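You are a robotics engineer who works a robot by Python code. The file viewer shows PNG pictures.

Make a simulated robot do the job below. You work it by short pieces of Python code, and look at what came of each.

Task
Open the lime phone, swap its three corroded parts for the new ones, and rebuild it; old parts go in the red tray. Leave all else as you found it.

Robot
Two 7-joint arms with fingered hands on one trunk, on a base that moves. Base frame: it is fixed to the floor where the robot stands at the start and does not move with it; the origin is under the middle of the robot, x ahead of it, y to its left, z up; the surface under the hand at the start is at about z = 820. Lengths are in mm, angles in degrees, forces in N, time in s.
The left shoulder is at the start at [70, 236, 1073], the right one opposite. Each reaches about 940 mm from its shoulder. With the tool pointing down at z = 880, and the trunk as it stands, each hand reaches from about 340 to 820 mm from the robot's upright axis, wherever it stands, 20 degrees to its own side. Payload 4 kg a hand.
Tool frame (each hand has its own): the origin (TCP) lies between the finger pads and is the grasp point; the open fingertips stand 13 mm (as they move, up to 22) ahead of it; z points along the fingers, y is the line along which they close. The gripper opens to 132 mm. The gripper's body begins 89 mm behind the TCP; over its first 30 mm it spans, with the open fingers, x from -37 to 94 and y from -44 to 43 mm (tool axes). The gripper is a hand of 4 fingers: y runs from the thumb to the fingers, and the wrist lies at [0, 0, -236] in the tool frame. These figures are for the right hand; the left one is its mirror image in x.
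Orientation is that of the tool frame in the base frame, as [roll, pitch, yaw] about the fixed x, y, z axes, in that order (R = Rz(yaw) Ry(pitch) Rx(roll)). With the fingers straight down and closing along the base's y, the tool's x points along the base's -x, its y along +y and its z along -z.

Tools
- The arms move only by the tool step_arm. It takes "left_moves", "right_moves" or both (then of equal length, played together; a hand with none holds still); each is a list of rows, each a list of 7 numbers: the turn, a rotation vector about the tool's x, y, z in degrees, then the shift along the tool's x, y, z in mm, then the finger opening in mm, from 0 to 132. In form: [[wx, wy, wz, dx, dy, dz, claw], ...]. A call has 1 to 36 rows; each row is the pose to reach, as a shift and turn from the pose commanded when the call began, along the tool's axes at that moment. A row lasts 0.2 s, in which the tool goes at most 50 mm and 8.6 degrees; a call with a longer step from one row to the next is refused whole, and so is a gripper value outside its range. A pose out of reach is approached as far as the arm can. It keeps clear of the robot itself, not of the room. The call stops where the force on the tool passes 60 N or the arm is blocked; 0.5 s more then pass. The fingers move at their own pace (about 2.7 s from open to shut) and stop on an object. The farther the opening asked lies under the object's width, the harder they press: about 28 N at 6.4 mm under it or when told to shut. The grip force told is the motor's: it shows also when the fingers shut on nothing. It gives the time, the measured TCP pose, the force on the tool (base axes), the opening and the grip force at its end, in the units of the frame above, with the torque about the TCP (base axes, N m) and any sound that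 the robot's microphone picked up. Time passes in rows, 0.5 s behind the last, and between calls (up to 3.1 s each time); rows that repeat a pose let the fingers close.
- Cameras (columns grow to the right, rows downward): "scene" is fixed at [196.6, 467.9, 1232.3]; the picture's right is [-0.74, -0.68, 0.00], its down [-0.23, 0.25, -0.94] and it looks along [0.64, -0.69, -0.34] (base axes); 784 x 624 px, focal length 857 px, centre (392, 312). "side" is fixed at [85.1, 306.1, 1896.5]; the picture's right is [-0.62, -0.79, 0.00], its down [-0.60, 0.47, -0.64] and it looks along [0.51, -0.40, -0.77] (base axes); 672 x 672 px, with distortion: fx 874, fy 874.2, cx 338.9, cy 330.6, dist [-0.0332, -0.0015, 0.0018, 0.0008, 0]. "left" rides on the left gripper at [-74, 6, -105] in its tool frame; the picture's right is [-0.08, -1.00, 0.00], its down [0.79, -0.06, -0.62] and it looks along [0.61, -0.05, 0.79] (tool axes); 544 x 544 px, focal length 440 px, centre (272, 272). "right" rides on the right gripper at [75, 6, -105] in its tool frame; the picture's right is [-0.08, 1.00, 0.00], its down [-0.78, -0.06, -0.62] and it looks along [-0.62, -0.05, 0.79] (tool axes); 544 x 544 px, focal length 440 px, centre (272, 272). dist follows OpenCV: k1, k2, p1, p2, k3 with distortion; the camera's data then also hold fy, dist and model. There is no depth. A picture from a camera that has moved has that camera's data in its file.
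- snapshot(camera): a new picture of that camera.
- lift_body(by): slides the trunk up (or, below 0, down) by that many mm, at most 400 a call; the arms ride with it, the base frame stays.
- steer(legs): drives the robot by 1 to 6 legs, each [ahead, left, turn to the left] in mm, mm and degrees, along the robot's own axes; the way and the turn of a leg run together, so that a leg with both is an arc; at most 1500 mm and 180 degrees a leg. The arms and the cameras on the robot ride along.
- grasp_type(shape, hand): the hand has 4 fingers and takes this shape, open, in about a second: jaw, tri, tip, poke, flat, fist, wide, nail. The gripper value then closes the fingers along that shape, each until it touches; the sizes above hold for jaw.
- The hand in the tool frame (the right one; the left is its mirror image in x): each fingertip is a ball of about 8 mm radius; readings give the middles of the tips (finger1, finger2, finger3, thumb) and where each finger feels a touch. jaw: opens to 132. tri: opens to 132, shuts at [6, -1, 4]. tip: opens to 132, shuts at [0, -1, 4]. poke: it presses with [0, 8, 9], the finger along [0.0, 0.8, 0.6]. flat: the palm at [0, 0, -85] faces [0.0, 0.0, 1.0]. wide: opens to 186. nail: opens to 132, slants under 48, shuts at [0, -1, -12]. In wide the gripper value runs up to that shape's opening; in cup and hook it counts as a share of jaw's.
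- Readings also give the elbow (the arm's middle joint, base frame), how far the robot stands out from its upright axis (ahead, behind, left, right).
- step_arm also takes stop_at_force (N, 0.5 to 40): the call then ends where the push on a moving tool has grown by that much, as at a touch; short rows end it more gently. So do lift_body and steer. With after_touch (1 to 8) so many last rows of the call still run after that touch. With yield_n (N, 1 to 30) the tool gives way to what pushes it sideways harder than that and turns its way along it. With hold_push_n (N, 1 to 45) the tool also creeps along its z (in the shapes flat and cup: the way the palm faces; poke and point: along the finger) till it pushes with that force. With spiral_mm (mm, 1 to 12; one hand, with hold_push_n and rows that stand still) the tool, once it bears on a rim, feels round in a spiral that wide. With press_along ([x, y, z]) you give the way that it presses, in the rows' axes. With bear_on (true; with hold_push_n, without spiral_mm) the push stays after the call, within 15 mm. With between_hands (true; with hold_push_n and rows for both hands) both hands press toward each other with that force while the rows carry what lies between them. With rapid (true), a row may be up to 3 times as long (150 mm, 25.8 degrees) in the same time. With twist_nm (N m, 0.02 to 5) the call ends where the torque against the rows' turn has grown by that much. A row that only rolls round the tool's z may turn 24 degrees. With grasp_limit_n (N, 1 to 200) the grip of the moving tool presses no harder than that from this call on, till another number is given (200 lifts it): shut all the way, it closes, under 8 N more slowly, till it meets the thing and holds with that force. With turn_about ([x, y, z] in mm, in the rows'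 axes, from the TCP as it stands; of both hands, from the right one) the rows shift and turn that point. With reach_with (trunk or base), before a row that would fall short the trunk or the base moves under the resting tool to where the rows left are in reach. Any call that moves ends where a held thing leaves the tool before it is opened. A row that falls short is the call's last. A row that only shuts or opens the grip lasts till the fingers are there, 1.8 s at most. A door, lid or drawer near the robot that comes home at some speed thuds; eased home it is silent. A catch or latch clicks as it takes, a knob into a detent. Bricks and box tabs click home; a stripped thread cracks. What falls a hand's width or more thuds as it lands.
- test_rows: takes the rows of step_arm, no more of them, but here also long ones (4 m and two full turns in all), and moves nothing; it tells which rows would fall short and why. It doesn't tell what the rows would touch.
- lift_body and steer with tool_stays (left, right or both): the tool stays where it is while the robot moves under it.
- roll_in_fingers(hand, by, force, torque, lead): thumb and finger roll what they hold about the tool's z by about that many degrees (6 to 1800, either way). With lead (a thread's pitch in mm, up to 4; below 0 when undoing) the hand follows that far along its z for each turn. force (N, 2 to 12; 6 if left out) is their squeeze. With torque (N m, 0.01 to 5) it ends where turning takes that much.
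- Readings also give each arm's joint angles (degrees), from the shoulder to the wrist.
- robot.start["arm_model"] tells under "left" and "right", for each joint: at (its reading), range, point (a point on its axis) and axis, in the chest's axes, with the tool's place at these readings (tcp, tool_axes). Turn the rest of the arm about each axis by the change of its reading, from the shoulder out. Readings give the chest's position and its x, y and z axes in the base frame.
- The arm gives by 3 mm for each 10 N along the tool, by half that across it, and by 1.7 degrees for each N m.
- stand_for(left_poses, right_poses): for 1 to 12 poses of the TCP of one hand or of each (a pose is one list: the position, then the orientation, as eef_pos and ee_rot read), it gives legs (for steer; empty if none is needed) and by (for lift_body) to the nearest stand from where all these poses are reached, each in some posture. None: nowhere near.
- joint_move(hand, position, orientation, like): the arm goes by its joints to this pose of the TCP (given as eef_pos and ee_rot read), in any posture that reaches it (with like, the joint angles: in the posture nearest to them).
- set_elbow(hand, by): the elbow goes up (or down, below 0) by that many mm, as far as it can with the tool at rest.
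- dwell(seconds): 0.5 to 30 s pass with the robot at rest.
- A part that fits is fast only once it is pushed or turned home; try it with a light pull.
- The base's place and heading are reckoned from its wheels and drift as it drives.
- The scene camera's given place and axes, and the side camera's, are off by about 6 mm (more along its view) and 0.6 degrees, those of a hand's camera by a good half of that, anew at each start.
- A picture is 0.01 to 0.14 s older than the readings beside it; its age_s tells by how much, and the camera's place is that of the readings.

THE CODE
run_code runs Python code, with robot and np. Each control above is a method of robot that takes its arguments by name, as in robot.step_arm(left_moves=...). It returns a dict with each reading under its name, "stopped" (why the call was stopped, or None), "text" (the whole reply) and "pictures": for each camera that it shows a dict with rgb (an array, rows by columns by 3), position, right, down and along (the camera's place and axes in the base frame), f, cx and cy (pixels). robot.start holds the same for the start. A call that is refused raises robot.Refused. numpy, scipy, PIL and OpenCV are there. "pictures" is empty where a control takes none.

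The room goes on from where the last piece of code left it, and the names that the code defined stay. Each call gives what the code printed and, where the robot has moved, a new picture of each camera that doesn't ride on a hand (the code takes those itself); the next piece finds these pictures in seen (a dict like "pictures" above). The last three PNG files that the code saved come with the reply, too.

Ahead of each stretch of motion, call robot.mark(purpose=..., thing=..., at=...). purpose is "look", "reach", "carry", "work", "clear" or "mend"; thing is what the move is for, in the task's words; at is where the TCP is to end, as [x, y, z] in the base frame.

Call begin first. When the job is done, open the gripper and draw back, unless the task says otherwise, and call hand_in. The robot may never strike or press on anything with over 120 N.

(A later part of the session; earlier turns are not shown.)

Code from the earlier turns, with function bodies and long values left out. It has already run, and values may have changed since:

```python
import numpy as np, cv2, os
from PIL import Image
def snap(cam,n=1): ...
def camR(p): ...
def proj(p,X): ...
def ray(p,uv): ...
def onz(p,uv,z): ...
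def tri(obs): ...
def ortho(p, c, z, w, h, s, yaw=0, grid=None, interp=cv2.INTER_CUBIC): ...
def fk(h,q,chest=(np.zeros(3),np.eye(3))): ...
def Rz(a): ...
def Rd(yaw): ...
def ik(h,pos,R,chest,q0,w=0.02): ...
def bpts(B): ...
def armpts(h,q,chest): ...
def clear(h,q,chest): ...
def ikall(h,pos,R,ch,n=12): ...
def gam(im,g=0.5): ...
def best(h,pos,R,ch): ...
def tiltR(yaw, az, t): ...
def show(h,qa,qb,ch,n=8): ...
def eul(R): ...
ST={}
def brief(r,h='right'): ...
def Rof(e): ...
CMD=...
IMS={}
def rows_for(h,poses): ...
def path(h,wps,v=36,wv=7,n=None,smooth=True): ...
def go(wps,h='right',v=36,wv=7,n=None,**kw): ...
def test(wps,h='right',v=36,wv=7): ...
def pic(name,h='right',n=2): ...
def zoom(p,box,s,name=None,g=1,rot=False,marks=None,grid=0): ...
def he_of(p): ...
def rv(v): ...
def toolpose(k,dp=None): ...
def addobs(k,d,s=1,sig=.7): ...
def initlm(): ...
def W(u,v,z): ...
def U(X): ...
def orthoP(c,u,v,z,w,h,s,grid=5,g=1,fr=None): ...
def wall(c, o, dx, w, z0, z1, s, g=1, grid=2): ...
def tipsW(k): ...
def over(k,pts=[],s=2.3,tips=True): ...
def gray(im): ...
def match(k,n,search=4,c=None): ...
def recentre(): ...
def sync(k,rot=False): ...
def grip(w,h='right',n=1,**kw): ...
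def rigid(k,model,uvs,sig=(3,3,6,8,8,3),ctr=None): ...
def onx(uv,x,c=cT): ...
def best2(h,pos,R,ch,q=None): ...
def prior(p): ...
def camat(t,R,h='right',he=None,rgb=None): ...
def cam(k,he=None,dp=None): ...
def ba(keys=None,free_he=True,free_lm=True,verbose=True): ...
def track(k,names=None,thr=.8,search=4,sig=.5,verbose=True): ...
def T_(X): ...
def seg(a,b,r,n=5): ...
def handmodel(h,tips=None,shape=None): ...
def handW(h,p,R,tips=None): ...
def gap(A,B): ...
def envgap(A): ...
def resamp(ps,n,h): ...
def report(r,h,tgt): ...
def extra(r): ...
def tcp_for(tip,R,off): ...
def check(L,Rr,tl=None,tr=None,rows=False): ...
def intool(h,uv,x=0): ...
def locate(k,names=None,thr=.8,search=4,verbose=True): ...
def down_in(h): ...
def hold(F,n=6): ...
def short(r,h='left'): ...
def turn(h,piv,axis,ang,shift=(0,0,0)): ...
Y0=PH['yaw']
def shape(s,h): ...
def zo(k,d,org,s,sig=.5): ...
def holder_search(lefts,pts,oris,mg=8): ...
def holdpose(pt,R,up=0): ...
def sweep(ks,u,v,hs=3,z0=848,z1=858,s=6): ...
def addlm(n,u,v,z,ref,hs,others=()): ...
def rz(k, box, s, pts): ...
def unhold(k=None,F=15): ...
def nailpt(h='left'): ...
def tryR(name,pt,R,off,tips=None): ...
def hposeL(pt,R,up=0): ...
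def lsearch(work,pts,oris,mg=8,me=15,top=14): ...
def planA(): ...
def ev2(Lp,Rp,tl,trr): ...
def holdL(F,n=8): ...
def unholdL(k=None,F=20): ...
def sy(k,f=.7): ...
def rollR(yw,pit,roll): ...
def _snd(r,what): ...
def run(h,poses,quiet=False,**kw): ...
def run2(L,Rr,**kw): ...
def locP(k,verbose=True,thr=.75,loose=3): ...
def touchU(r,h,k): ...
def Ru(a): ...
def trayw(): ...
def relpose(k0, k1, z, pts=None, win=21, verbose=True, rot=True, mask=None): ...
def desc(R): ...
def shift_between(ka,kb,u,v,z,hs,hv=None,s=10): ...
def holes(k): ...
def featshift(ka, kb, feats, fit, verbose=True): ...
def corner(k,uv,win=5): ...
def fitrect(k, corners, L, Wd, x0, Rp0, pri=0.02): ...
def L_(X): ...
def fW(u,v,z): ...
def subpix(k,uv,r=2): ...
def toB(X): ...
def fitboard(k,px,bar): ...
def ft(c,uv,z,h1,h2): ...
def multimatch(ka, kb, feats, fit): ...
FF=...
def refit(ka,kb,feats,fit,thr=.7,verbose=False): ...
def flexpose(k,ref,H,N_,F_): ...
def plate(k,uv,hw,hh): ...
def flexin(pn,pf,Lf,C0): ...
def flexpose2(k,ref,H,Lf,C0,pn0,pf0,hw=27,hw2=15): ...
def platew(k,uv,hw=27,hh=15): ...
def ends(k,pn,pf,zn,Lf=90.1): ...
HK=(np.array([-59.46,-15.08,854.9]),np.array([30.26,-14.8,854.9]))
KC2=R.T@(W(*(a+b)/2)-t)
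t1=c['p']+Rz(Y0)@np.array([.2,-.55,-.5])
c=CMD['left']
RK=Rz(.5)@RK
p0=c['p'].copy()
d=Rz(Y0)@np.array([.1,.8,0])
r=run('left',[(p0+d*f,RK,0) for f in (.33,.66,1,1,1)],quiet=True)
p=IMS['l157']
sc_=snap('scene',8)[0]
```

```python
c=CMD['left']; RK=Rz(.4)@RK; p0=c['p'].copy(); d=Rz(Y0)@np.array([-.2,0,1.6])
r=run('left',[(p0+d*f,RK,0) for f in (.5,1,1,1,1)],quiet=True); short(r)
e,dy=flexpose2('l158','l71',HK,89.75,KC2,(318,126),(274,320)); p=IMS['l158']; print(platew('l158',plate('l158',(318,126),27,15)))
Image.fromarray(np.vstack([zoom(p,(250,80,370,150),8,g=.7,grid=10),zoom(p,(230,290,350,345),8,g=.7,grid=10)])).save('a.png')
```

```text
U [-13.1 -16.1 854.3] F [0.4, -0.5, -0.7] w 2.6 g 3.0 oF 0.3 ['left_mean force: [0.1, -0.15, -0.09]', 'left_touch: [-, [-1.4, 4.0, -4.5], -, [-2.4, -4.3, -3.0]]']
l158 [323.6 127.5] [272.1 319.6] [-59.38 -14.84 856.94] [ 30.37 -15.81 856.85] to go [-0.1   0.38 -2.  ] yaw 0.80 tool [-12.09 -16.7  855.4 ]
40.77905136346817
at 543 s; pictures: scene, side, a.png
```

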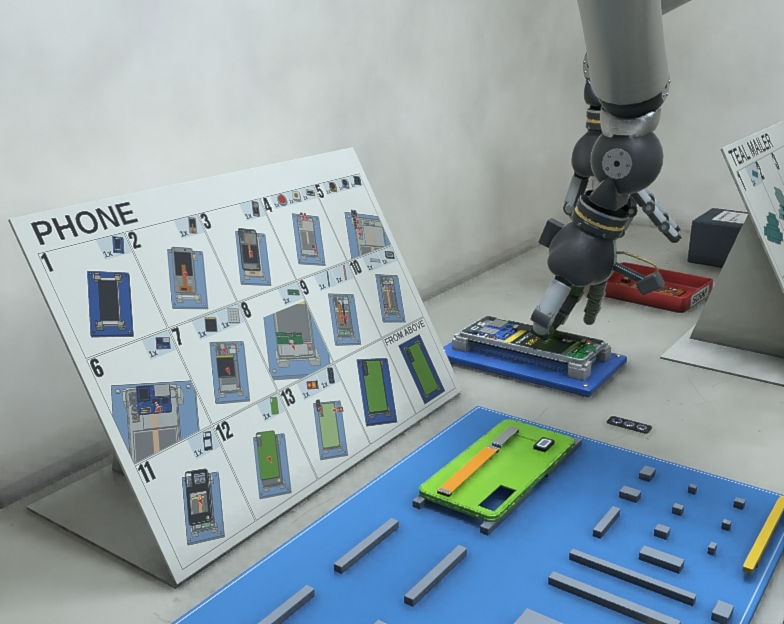

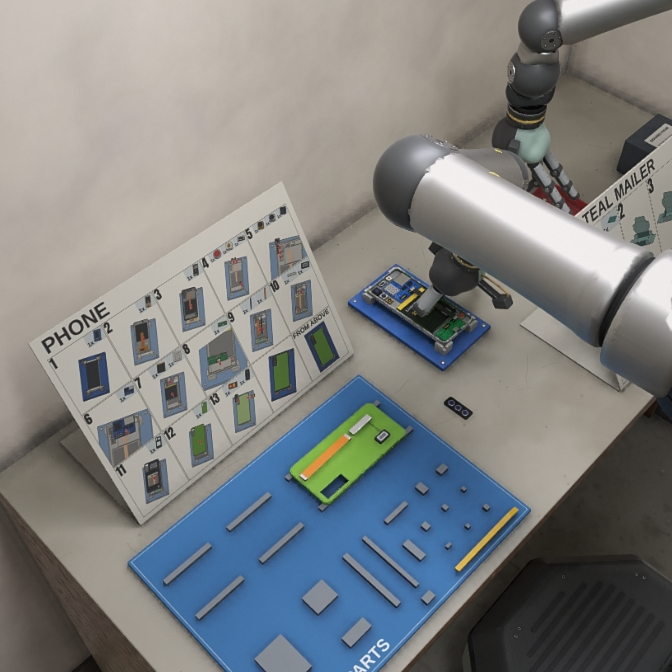

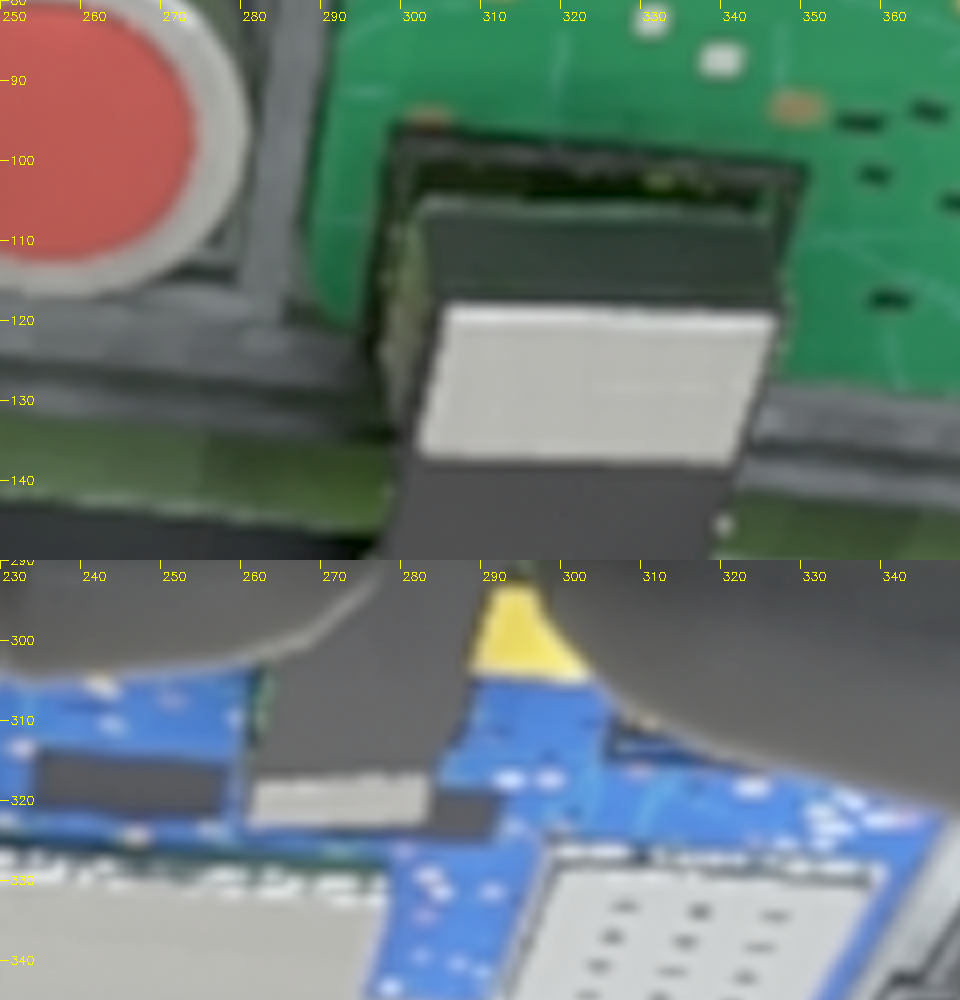

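```python
c=CMD['left']; RK=Rz(.8)@RK; p0=c['p'].copy(); d=Rz(Y0)@np.array([-.05,.6,-.3])
r=run('left',[(p0+d*f,RK,0) for f in (.5,1,1,1)],quiet=True); short(r)
e,dy=flexpose2('l159','l71',HK,89.75,KC2,(322,127),(272.5,320)); p=IMS['l159']
Image.fromarray(np.vstack([zoom(p,(250,80,370,150),8,g=.7,grid=10),zoom(p,(230,290,350,345),8,g=.7,grid=10)])).save('a.png')
```

```text
U [-12.4 -15.7 855. ] F [1.1, 0.6, 0.4] w 0.9 g 3.0 oF 0.7 ['left_mean force: [1.09, 0.55, 0.3]', 'left_touch: [-, [-3.1, 4.4, -2.3], -, [-2.1, -4.8, -3.2]]']
l159 [308.7 128.2] [278.  317.3] [-59.19 -17.44 857.89] [ 30.4  -12.44 855.74] to go [-0.2   0.   -1.92] yaw -3.01 tool [-11.69 -15.81 855.32]
at 544 s; pictures: scene, side, a.png
```

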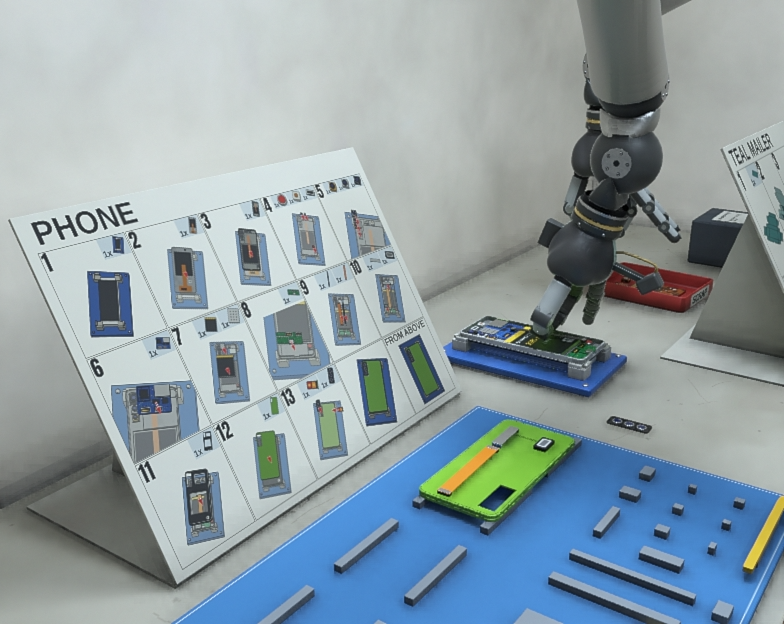

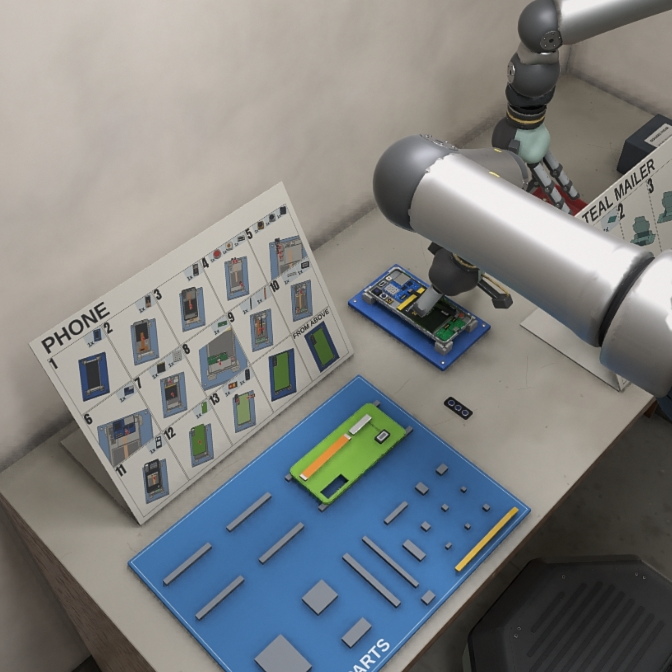

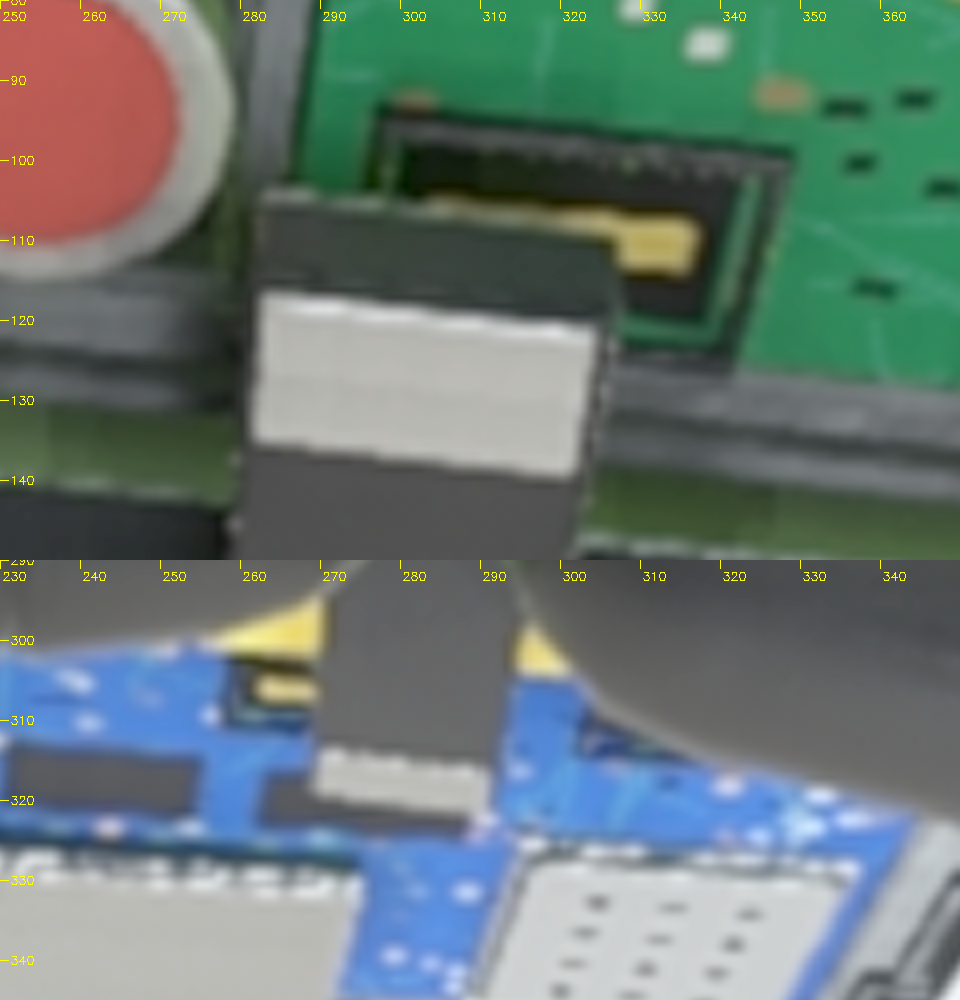

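```python
c=CMD['left']; RK=Rz(-2.2)@RK; p0=c['p'].copy(); d=Rz(Y0)@np.array([0,0,.8])
r=run('left',[(p0+d,c['R'],0),(p0+d,Rz(1.1)@RK,0),(p0+d,RK,0),(p0+d,RK,0),(p0+d,RK,0)],quiet=True,grasp_limit_n=1.5); short(r)
e,dy=flexpose2('l160','l71',HK,89.75,KC2,(305,127),(279,319),hw=32,hw2=17); p=IMS['l160']
Image.fromarray(np.vstack([zoom(p,(250,80,370,150),8,g=.7,grid=10),zoom(p,(230,235,350,345),8,g=.6,grid=10)])).save('a.png')
```

```text
U [-13.  -15.8 855.6] F [0.1, -0.4, -0.4] w 1.7 g 1.5 oF 0.0 ['left_mean force: [-0.29, -0.33, 0.06]', 'left_touch: [-, [-3.6, 4.1, -3.2], -, [-1.3, -5.1, -2.8]]']
l160 [307.  128.4] [277.7 317.4] [-60.2  -15.91 858.95] [ 29.5  -13.63 857.05] to go [ 0.75 -0.17 -3.1 ] yaw -1.27 tool [-12.77 -15.5  856.51]
at 545 s; pictures: scene, side, a.png
```

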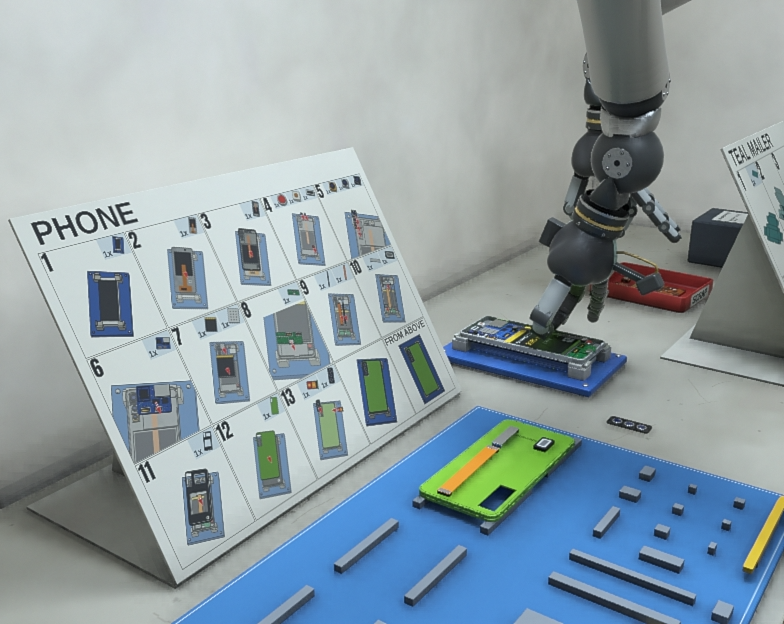

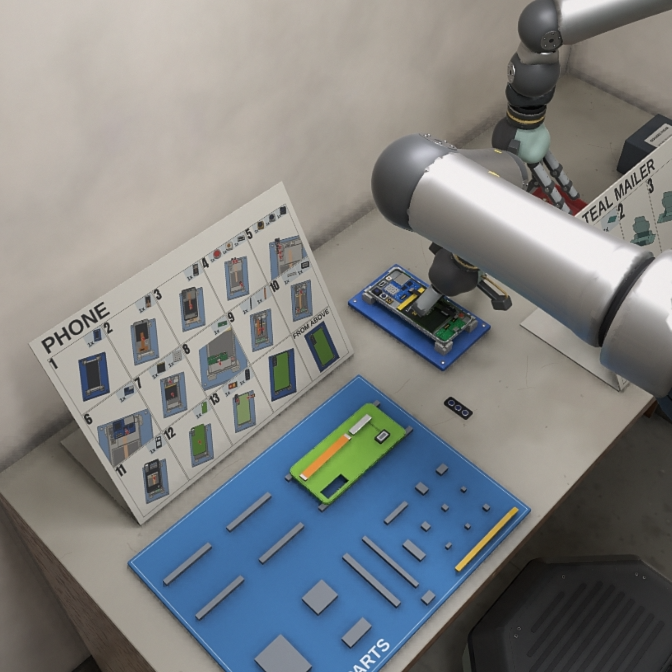

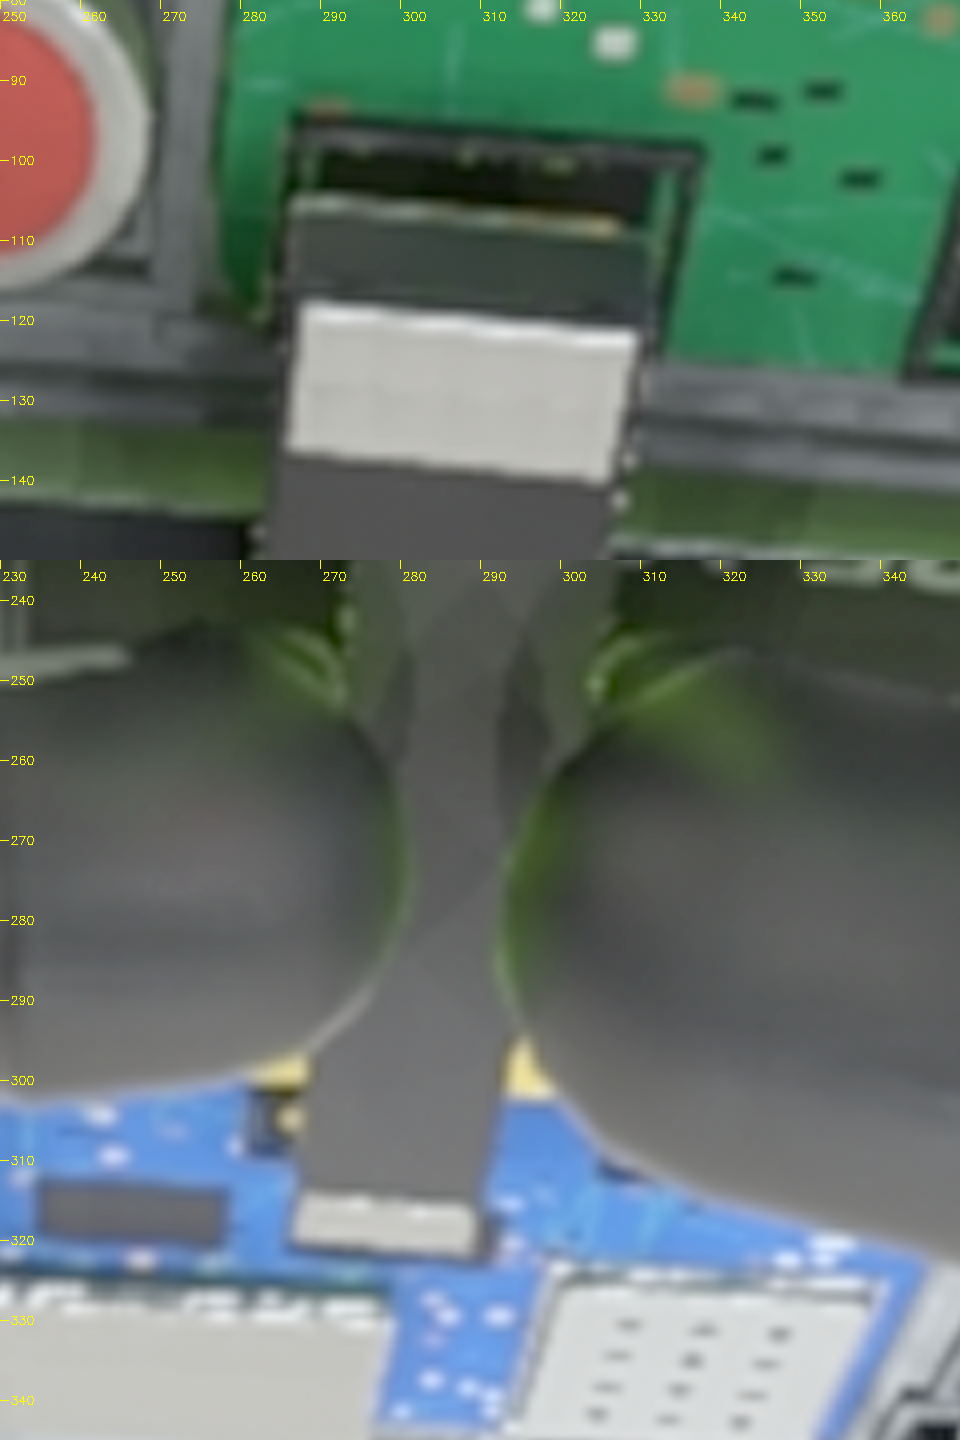

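```python
c=CMD['left']; RK=Rz(-1.25)@RK; p0=c['p'].copy(); d=Rz(Y0)@np.array([.6,-.15,-.8])
r=run('left',[(p0+d*f,RK,0) for f in (.5,1,1,1)],quiet=True); short(r)
e,dy=flexpose2('l161','l71',HK,89.75,KC2,(307,128),(278,317.5),hw=30,hw2=16); p=IMS['l161']; print(platew('l161',plate('l161',(307,128),27,15)),platew('l160',plate('l160',(307,128),27,15)))
Image.fromarray(np.vstack([zoom(p,(250,80,370,150),8,g=.7,grid=10),zoom(p,(230,290,350,345),8,g=.7,grid=10)])).save('a.png')
```

```text
U [-12.1 -16.9 854.9] F [-0.1, 0.4, -0.1] w 2.7 g 1.5 oF -0.3 ['left_mean force: [-0.25, -0.24, 0.29]', 'left_touch: [-, [-2.8, 3.9, -2.6], -, [-3.4, -5.1, -2.7]]']
l161 [311.3 129.2] [274.6 318. ] [-58.66 -13.63 857.8 ] [ 31.06 -15.47 856.35] to go [-0.8  -0.39 -2.18] yaw 1.35 tool [-11.49 -15.23 855.59]
42.090579733252525 41.758851647377014
at 546 s; pictures: scene, side, a.png
```

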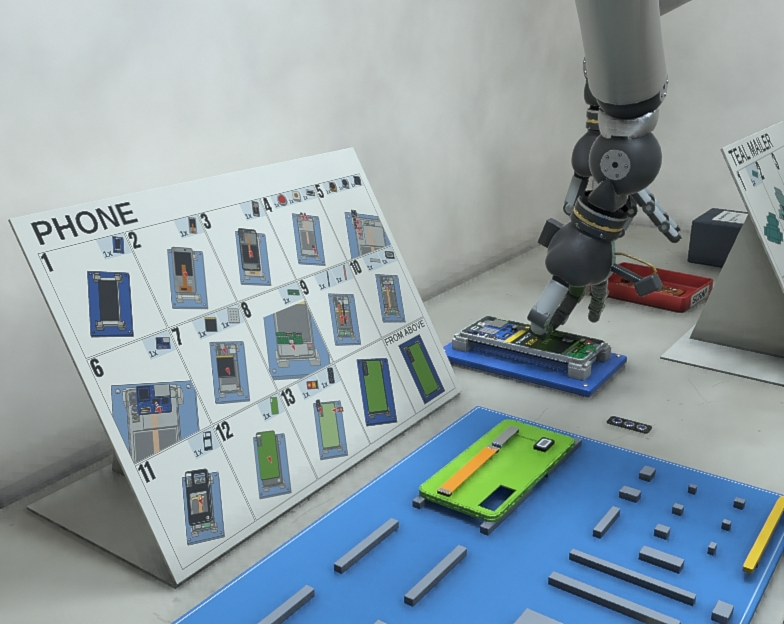

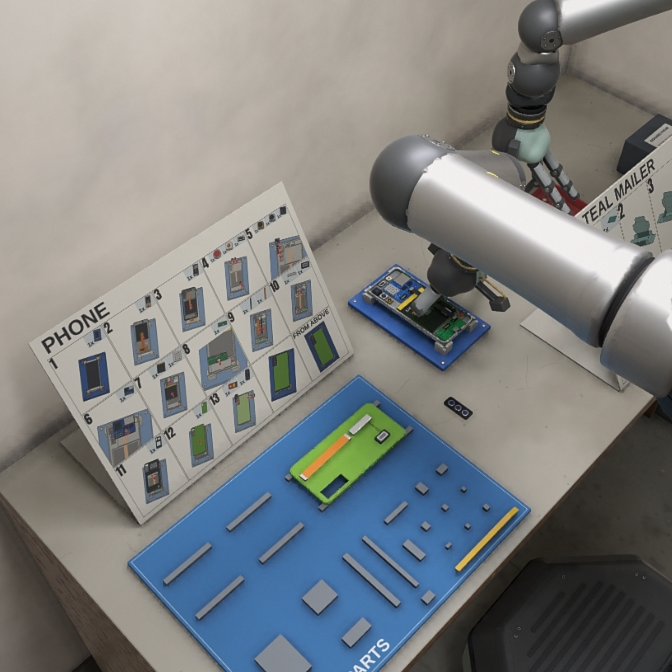

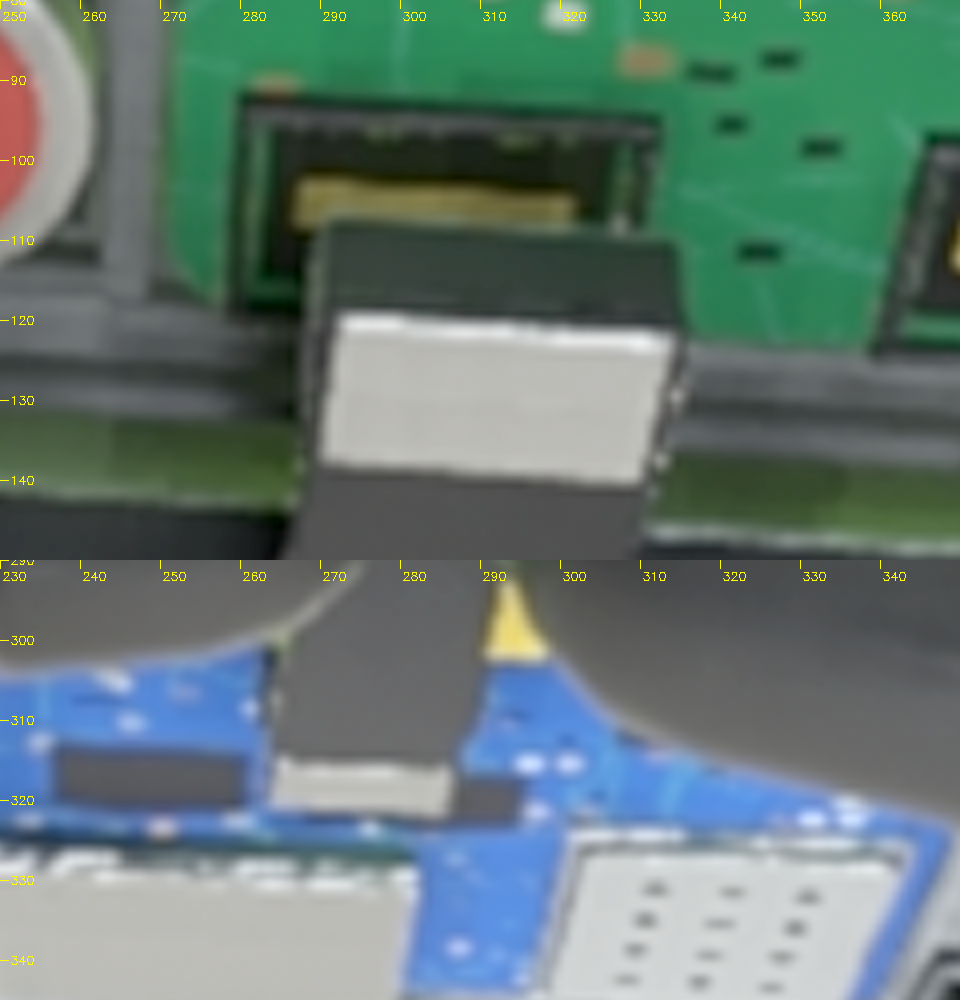

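```python
robot.mark(purpose='mend',thing='black flex cable',at=[float(x) for x in ST['left_eef_pos']])
c=CMD['left']; RK=Rz(.9)@RK; p0=c['p'].copy(); d=Rz(Y0)@np.array([-.5,-.3,.2])
r=run('left',[(p0+d,RK,0)]*2+[(p0+d,RK,6)]*3,quiet=True); short(r)
def flexrest(k,ref,H,pn0,pf0,hw=30,hw2=16):
    pic(k,'left',6); locP(k,thr=.7,verbose=False); t,R=refit(ref,k,FF,[n for n in FF if n!='wallL']); c=cam(k)
    pn=plate(k,pn0,hw,15); pf=plate(k,pf0,hw2,6); print(k,pn.round(1),pf.round(1),'tool',U(t).round(2))
    for z in (854.9,855.3,855.7,856.1): a,b=U(onz(c,pn,z)),U(onz(c,pf,z)); print(z,'near',(a-H[0])[:2].round(2),'far',(b-H[1])[:2].round(2))
    p=IMS[k]; Image.fromarray(np.vstack([zoom(p,(250,80,370,150),8,g=.7,grid=10),zoom(p,(230,290,350,345),8,g=.7,grid=10)])).save('a.png')
flexrest('l162','l71',HK,(309,124),(276,316))
```

```text
U [-12.6 -17.3 855. ] F [0.7, 0.3, -0.1] w 5.7 g 0.1 oF 0.4 ['left_mean force: [-0.33, 0.01, 0.06]']
l162 [302.6 121.8] [278.  316.9] tool [-11.92 -15.74 855.72]
854.9 near [ 1.21 -1.5 ] far [2.41 0.98]
855.3 near [ 0.89 -1.55] far [1.61 0.92]
855.7 near [ 0.57 -1.59] far [0.8  0.86]
856.1 near [ 0.25 -1.64] far [-0.01  0.8 ]
at 547 s; pictures: scene, side, a.png
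```

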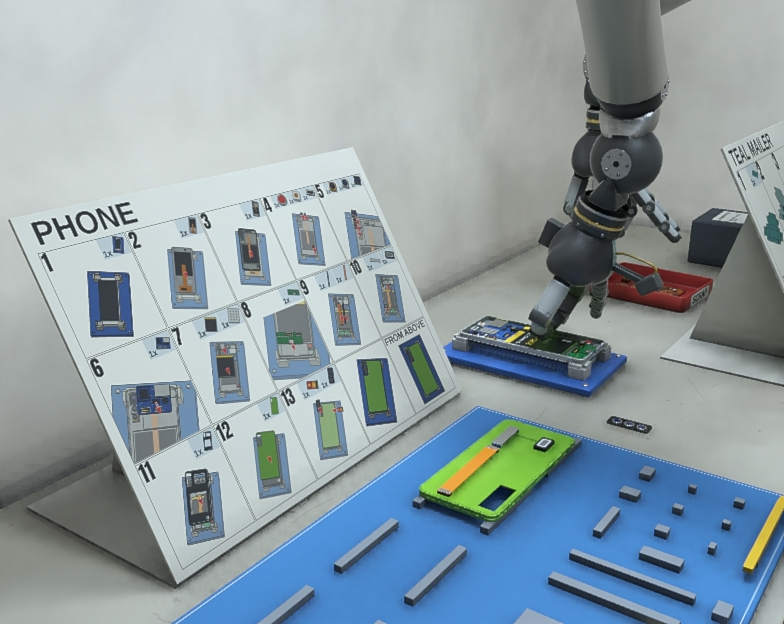

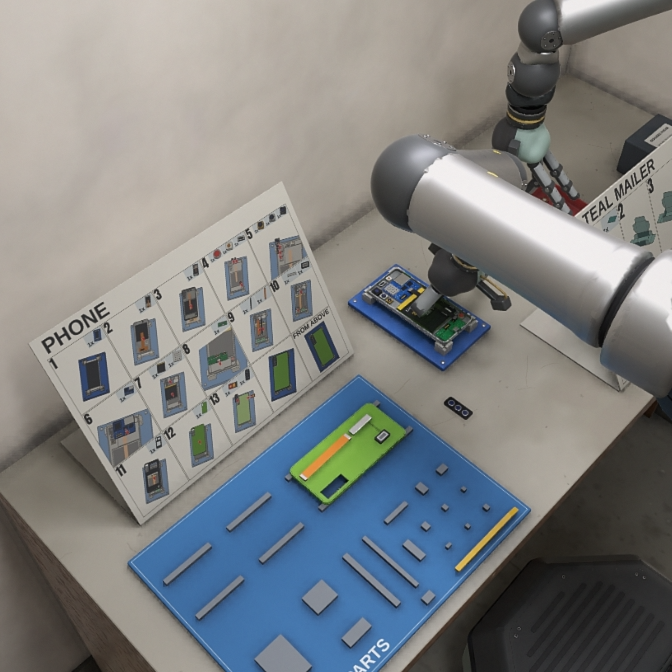

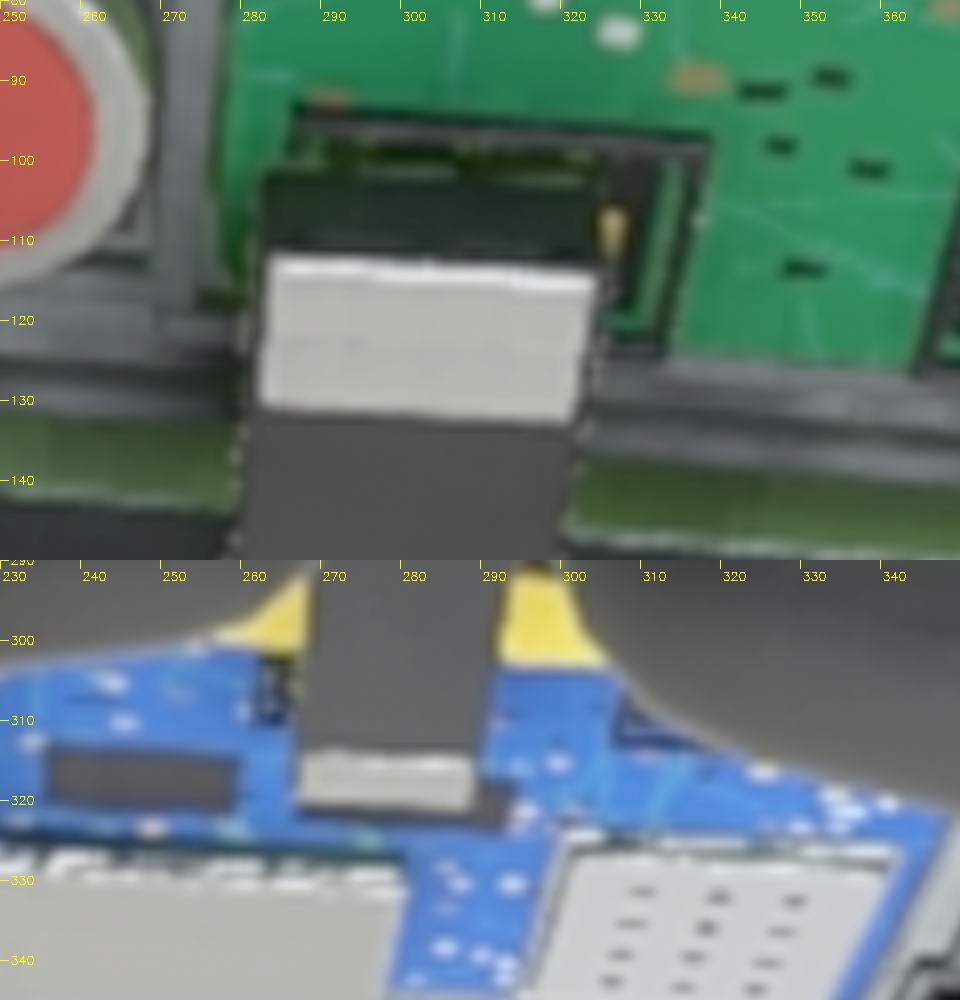

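```python
c=CMD['left']; RK=Rz(-.7)@RK; p0=c['p'].copy()+[0,0,-.4]
r=run('left',[(p0,RK,6)]*2+[(p0,RK,0)]*4,quiet=True,grasp_limit_n=1.5); short(r)
flexrest('l163','l71',HK,(308,122),(276.5,317))
```

```text
U [-11.7 -15.5 854.3] F [-0.1, -1.1, -0.5] w 0.0 g 1.4 oF -0.3 ['left_mean force: [0.03, -0.1, -0.07]']
l163 [301.5 119.2] [279.2 316.3] tool [-11.39 -15.82 855.83]
854.9 near [ 1.2  -1.49] far [2.57 0.96]
855.3 near [ 0.88 -1.53] far [1.77 0.9 ]
855.7 near [ 0.56 -1.57] far [0.97 0.85]
856.1 near [ 0.24 -1.61] far [0.16 0.79]
at 549 s; pictures: scene, side, a.png
```

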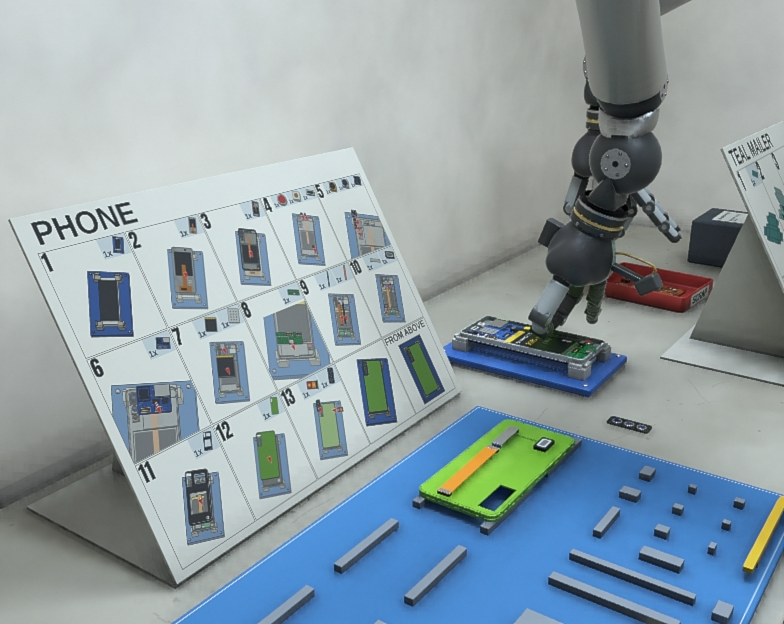

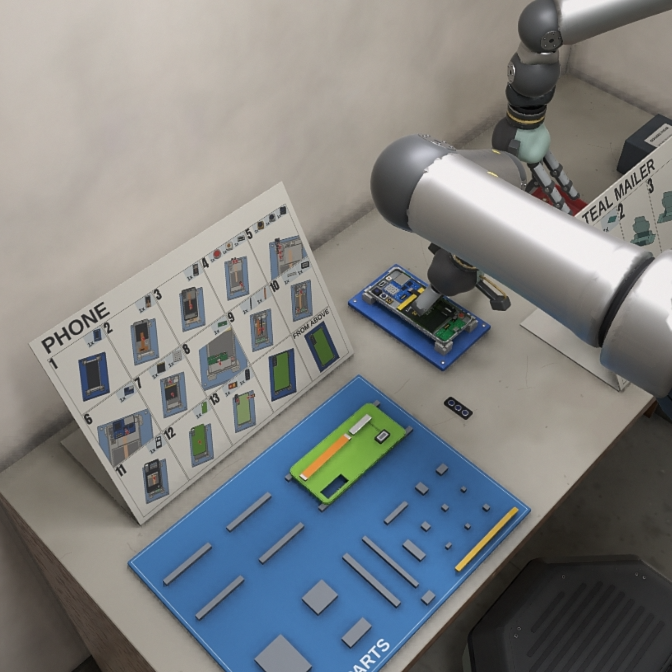

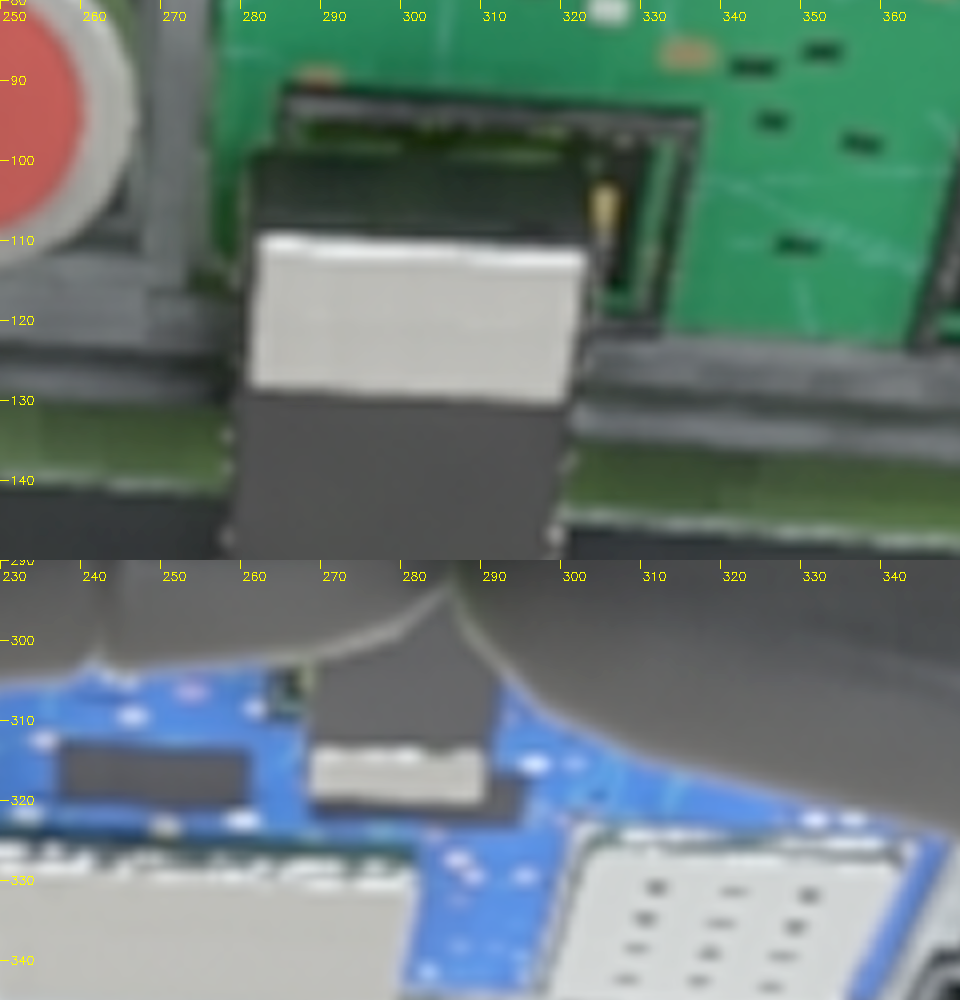

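```python
c=CMD['left']; p0=c['p'].copy(); t1=p0+Rz(Y0)@np.array([-.5,0,-1.5])
r=run('left',[(p0,RK,6)]*2+[(p0+(t1-p0)*f,RK,6) for f in (.5,1,1)],quiet=True); short(r)
flexrest('l164','l71',HK,(303,124),(279,319))
if 853.4<U(toolpose('l164')[0])[2]<854.8:
    r=run('left',[(t1,RK,0)]*4,quiet=True,grasp_limit_n=1.5); short(r)
    flexrest('l165','l71',HK,(308,125),(277,319.5))
```

```text
U [-11.9 -14.5 853.4] F [-0.5, -0.4, 1.4] w 5.3 g 0.1 oF 0.0 []
l164 [297.5 130.1] [277.2 319. ] tool [-11.96 -15.13 853.13]
854.9 near [ 1.24 -1.56] far [-1.11  0.71]
855.3 near [ 0.9  -1.59] far [-1.92  0.65]
855.7 near [ 0.57 -1.63] far [-2.74  0.6 ]
856.1 near [ 0.24 -1.67] far [-3.55  0.55]
at 551 s; pictures: scene, side, a.png
```

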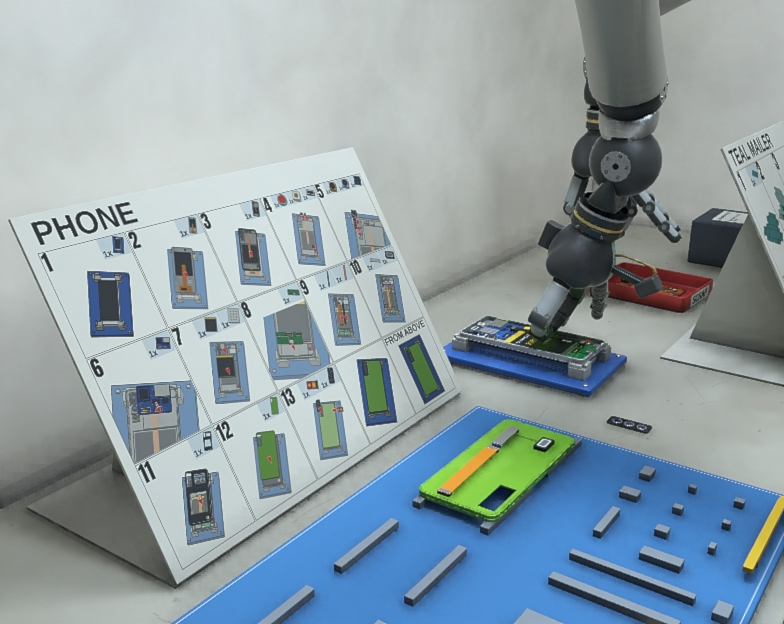

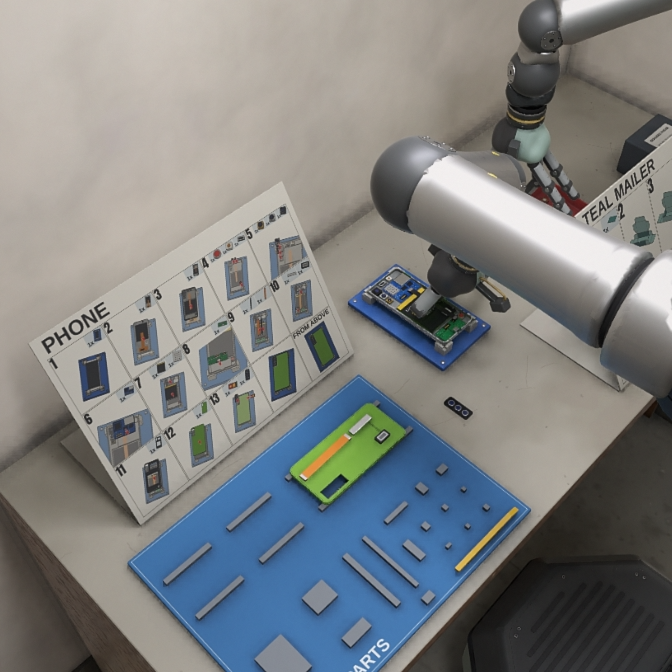

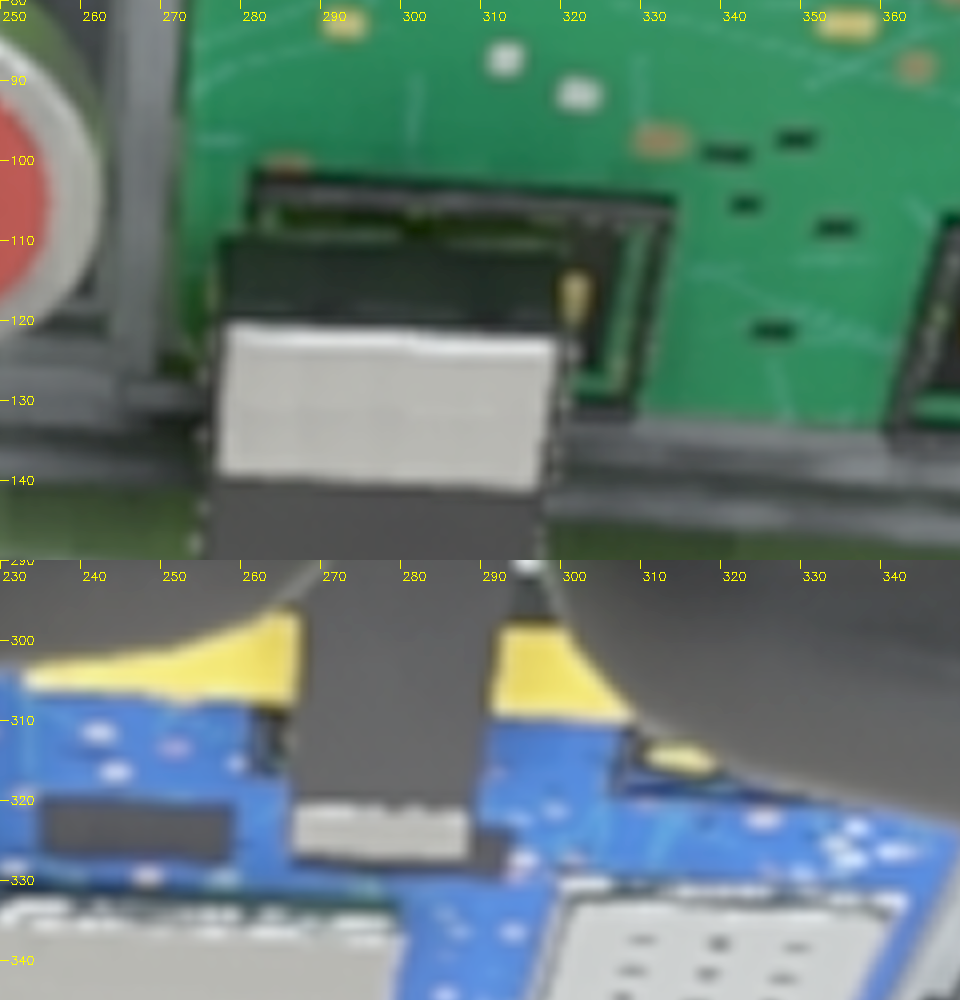

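```python
import inspect
p=pic('l165','left',4)
Image.fromarray(zoom(p,(0,0,544,544),2,g=.7,grid=50)).save('a.png')
print(U(ST['left_eef_pos']),ST['left_width'],ST['left_fingertips'])
print(U(toolpose('l164')[0]))
print(np.round(RK,4), np.round(CMD['left']['R'],4))
print(HK,KC2)
```

```text
[-11.91 -14.48 853.4 ] 5.3 [[-22.4, 102.7, -11.6], [-0.6, 11.2, -10.6], [23.1, 102.1, -12.4], [0.1, -12.1, -13.6]]
[-11.96 -15.13 853.13]
[[ 0.93  0.14  0.34]
 [ 0.13 -0.99  0.05]
 [ 0.34 -0.   -0.94]] [[ 0.93  0.14  0.34]
 [ 0.13 -0.99  0.05]
 [ 0.34 -0.   -0.94]]
(array([-59.46, -15.08, 854.9 ]), array([ 30.26, -14.8 , 854.9 ])) [-1.79 -1.01 -2.23]
at 551 s; pictures: a.png
```

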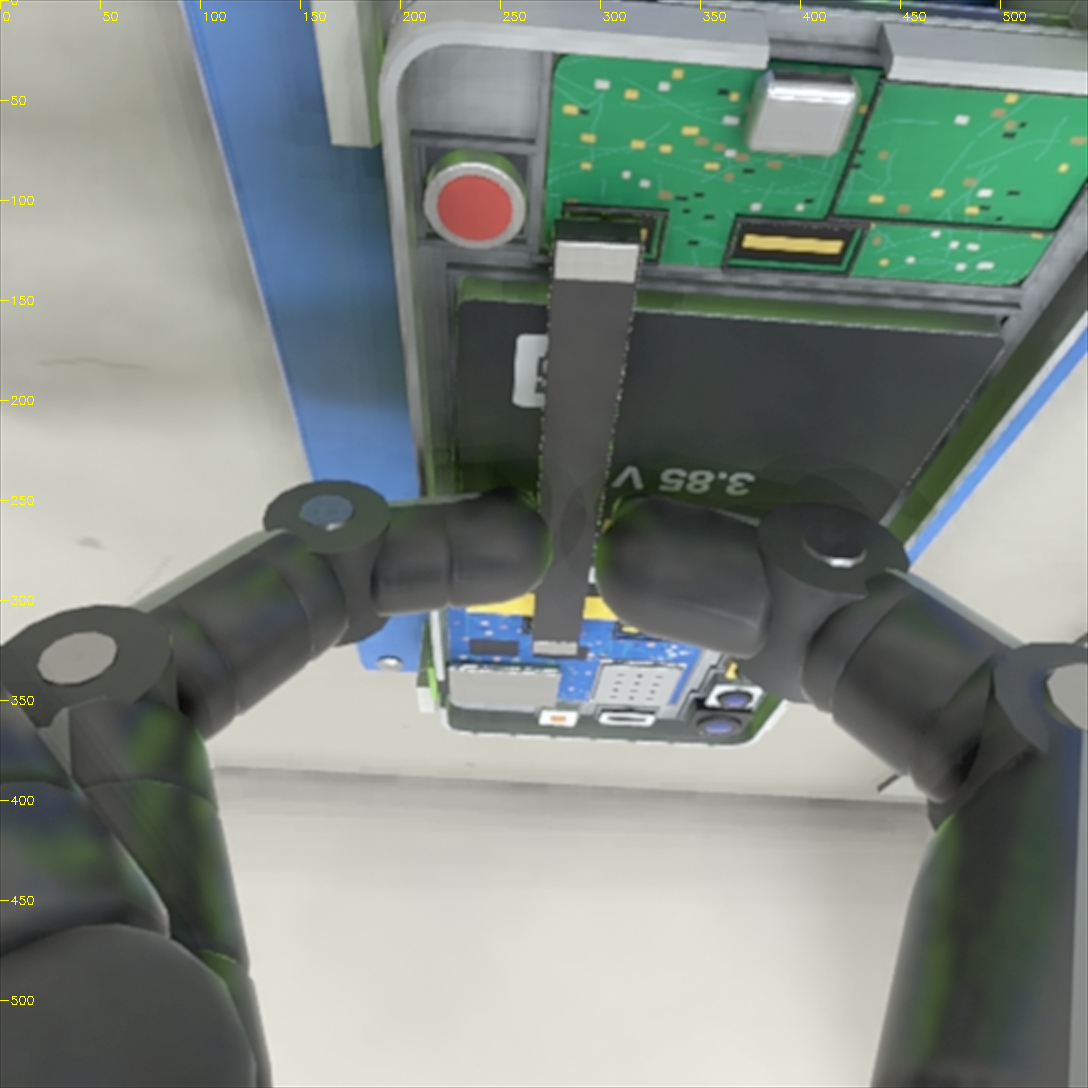

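```python
robot.mark(purpose='mend',thing='black flex cable',at=(CMD['left']['p']+[0,0,.8]).round(1).tolist())
p0=CMD['left']['p'].copy()
r=run('left',[(p0+[0,0,.8],RK,6.),(p0+[0,0,.8],RK,0.),(p0+[0,0,.8],RK,0.),(p0+[0,0,.8],RK,0.)],quiet=True,grasp_limit_n=1.5); short(r)
p=pic('l166','left',4)
Image.fromarray(zoom(p,(200,60,400,380),4,g=.7,grid=10)).save('b.png')
```

```text
U [-13.  -15.9 854.1] F [-0.3, -0.3, 0.6] w 1.5 g 1.5 oF 0.0 ['left_mean force: [-0.04, 0.1, 0.71]', 'left_touch: [-, [-5.0, 3.7, -3.0], -, [-6.0, -5.5, -2.7]]']
at 552 s; pictures: scene, side, b.png
```

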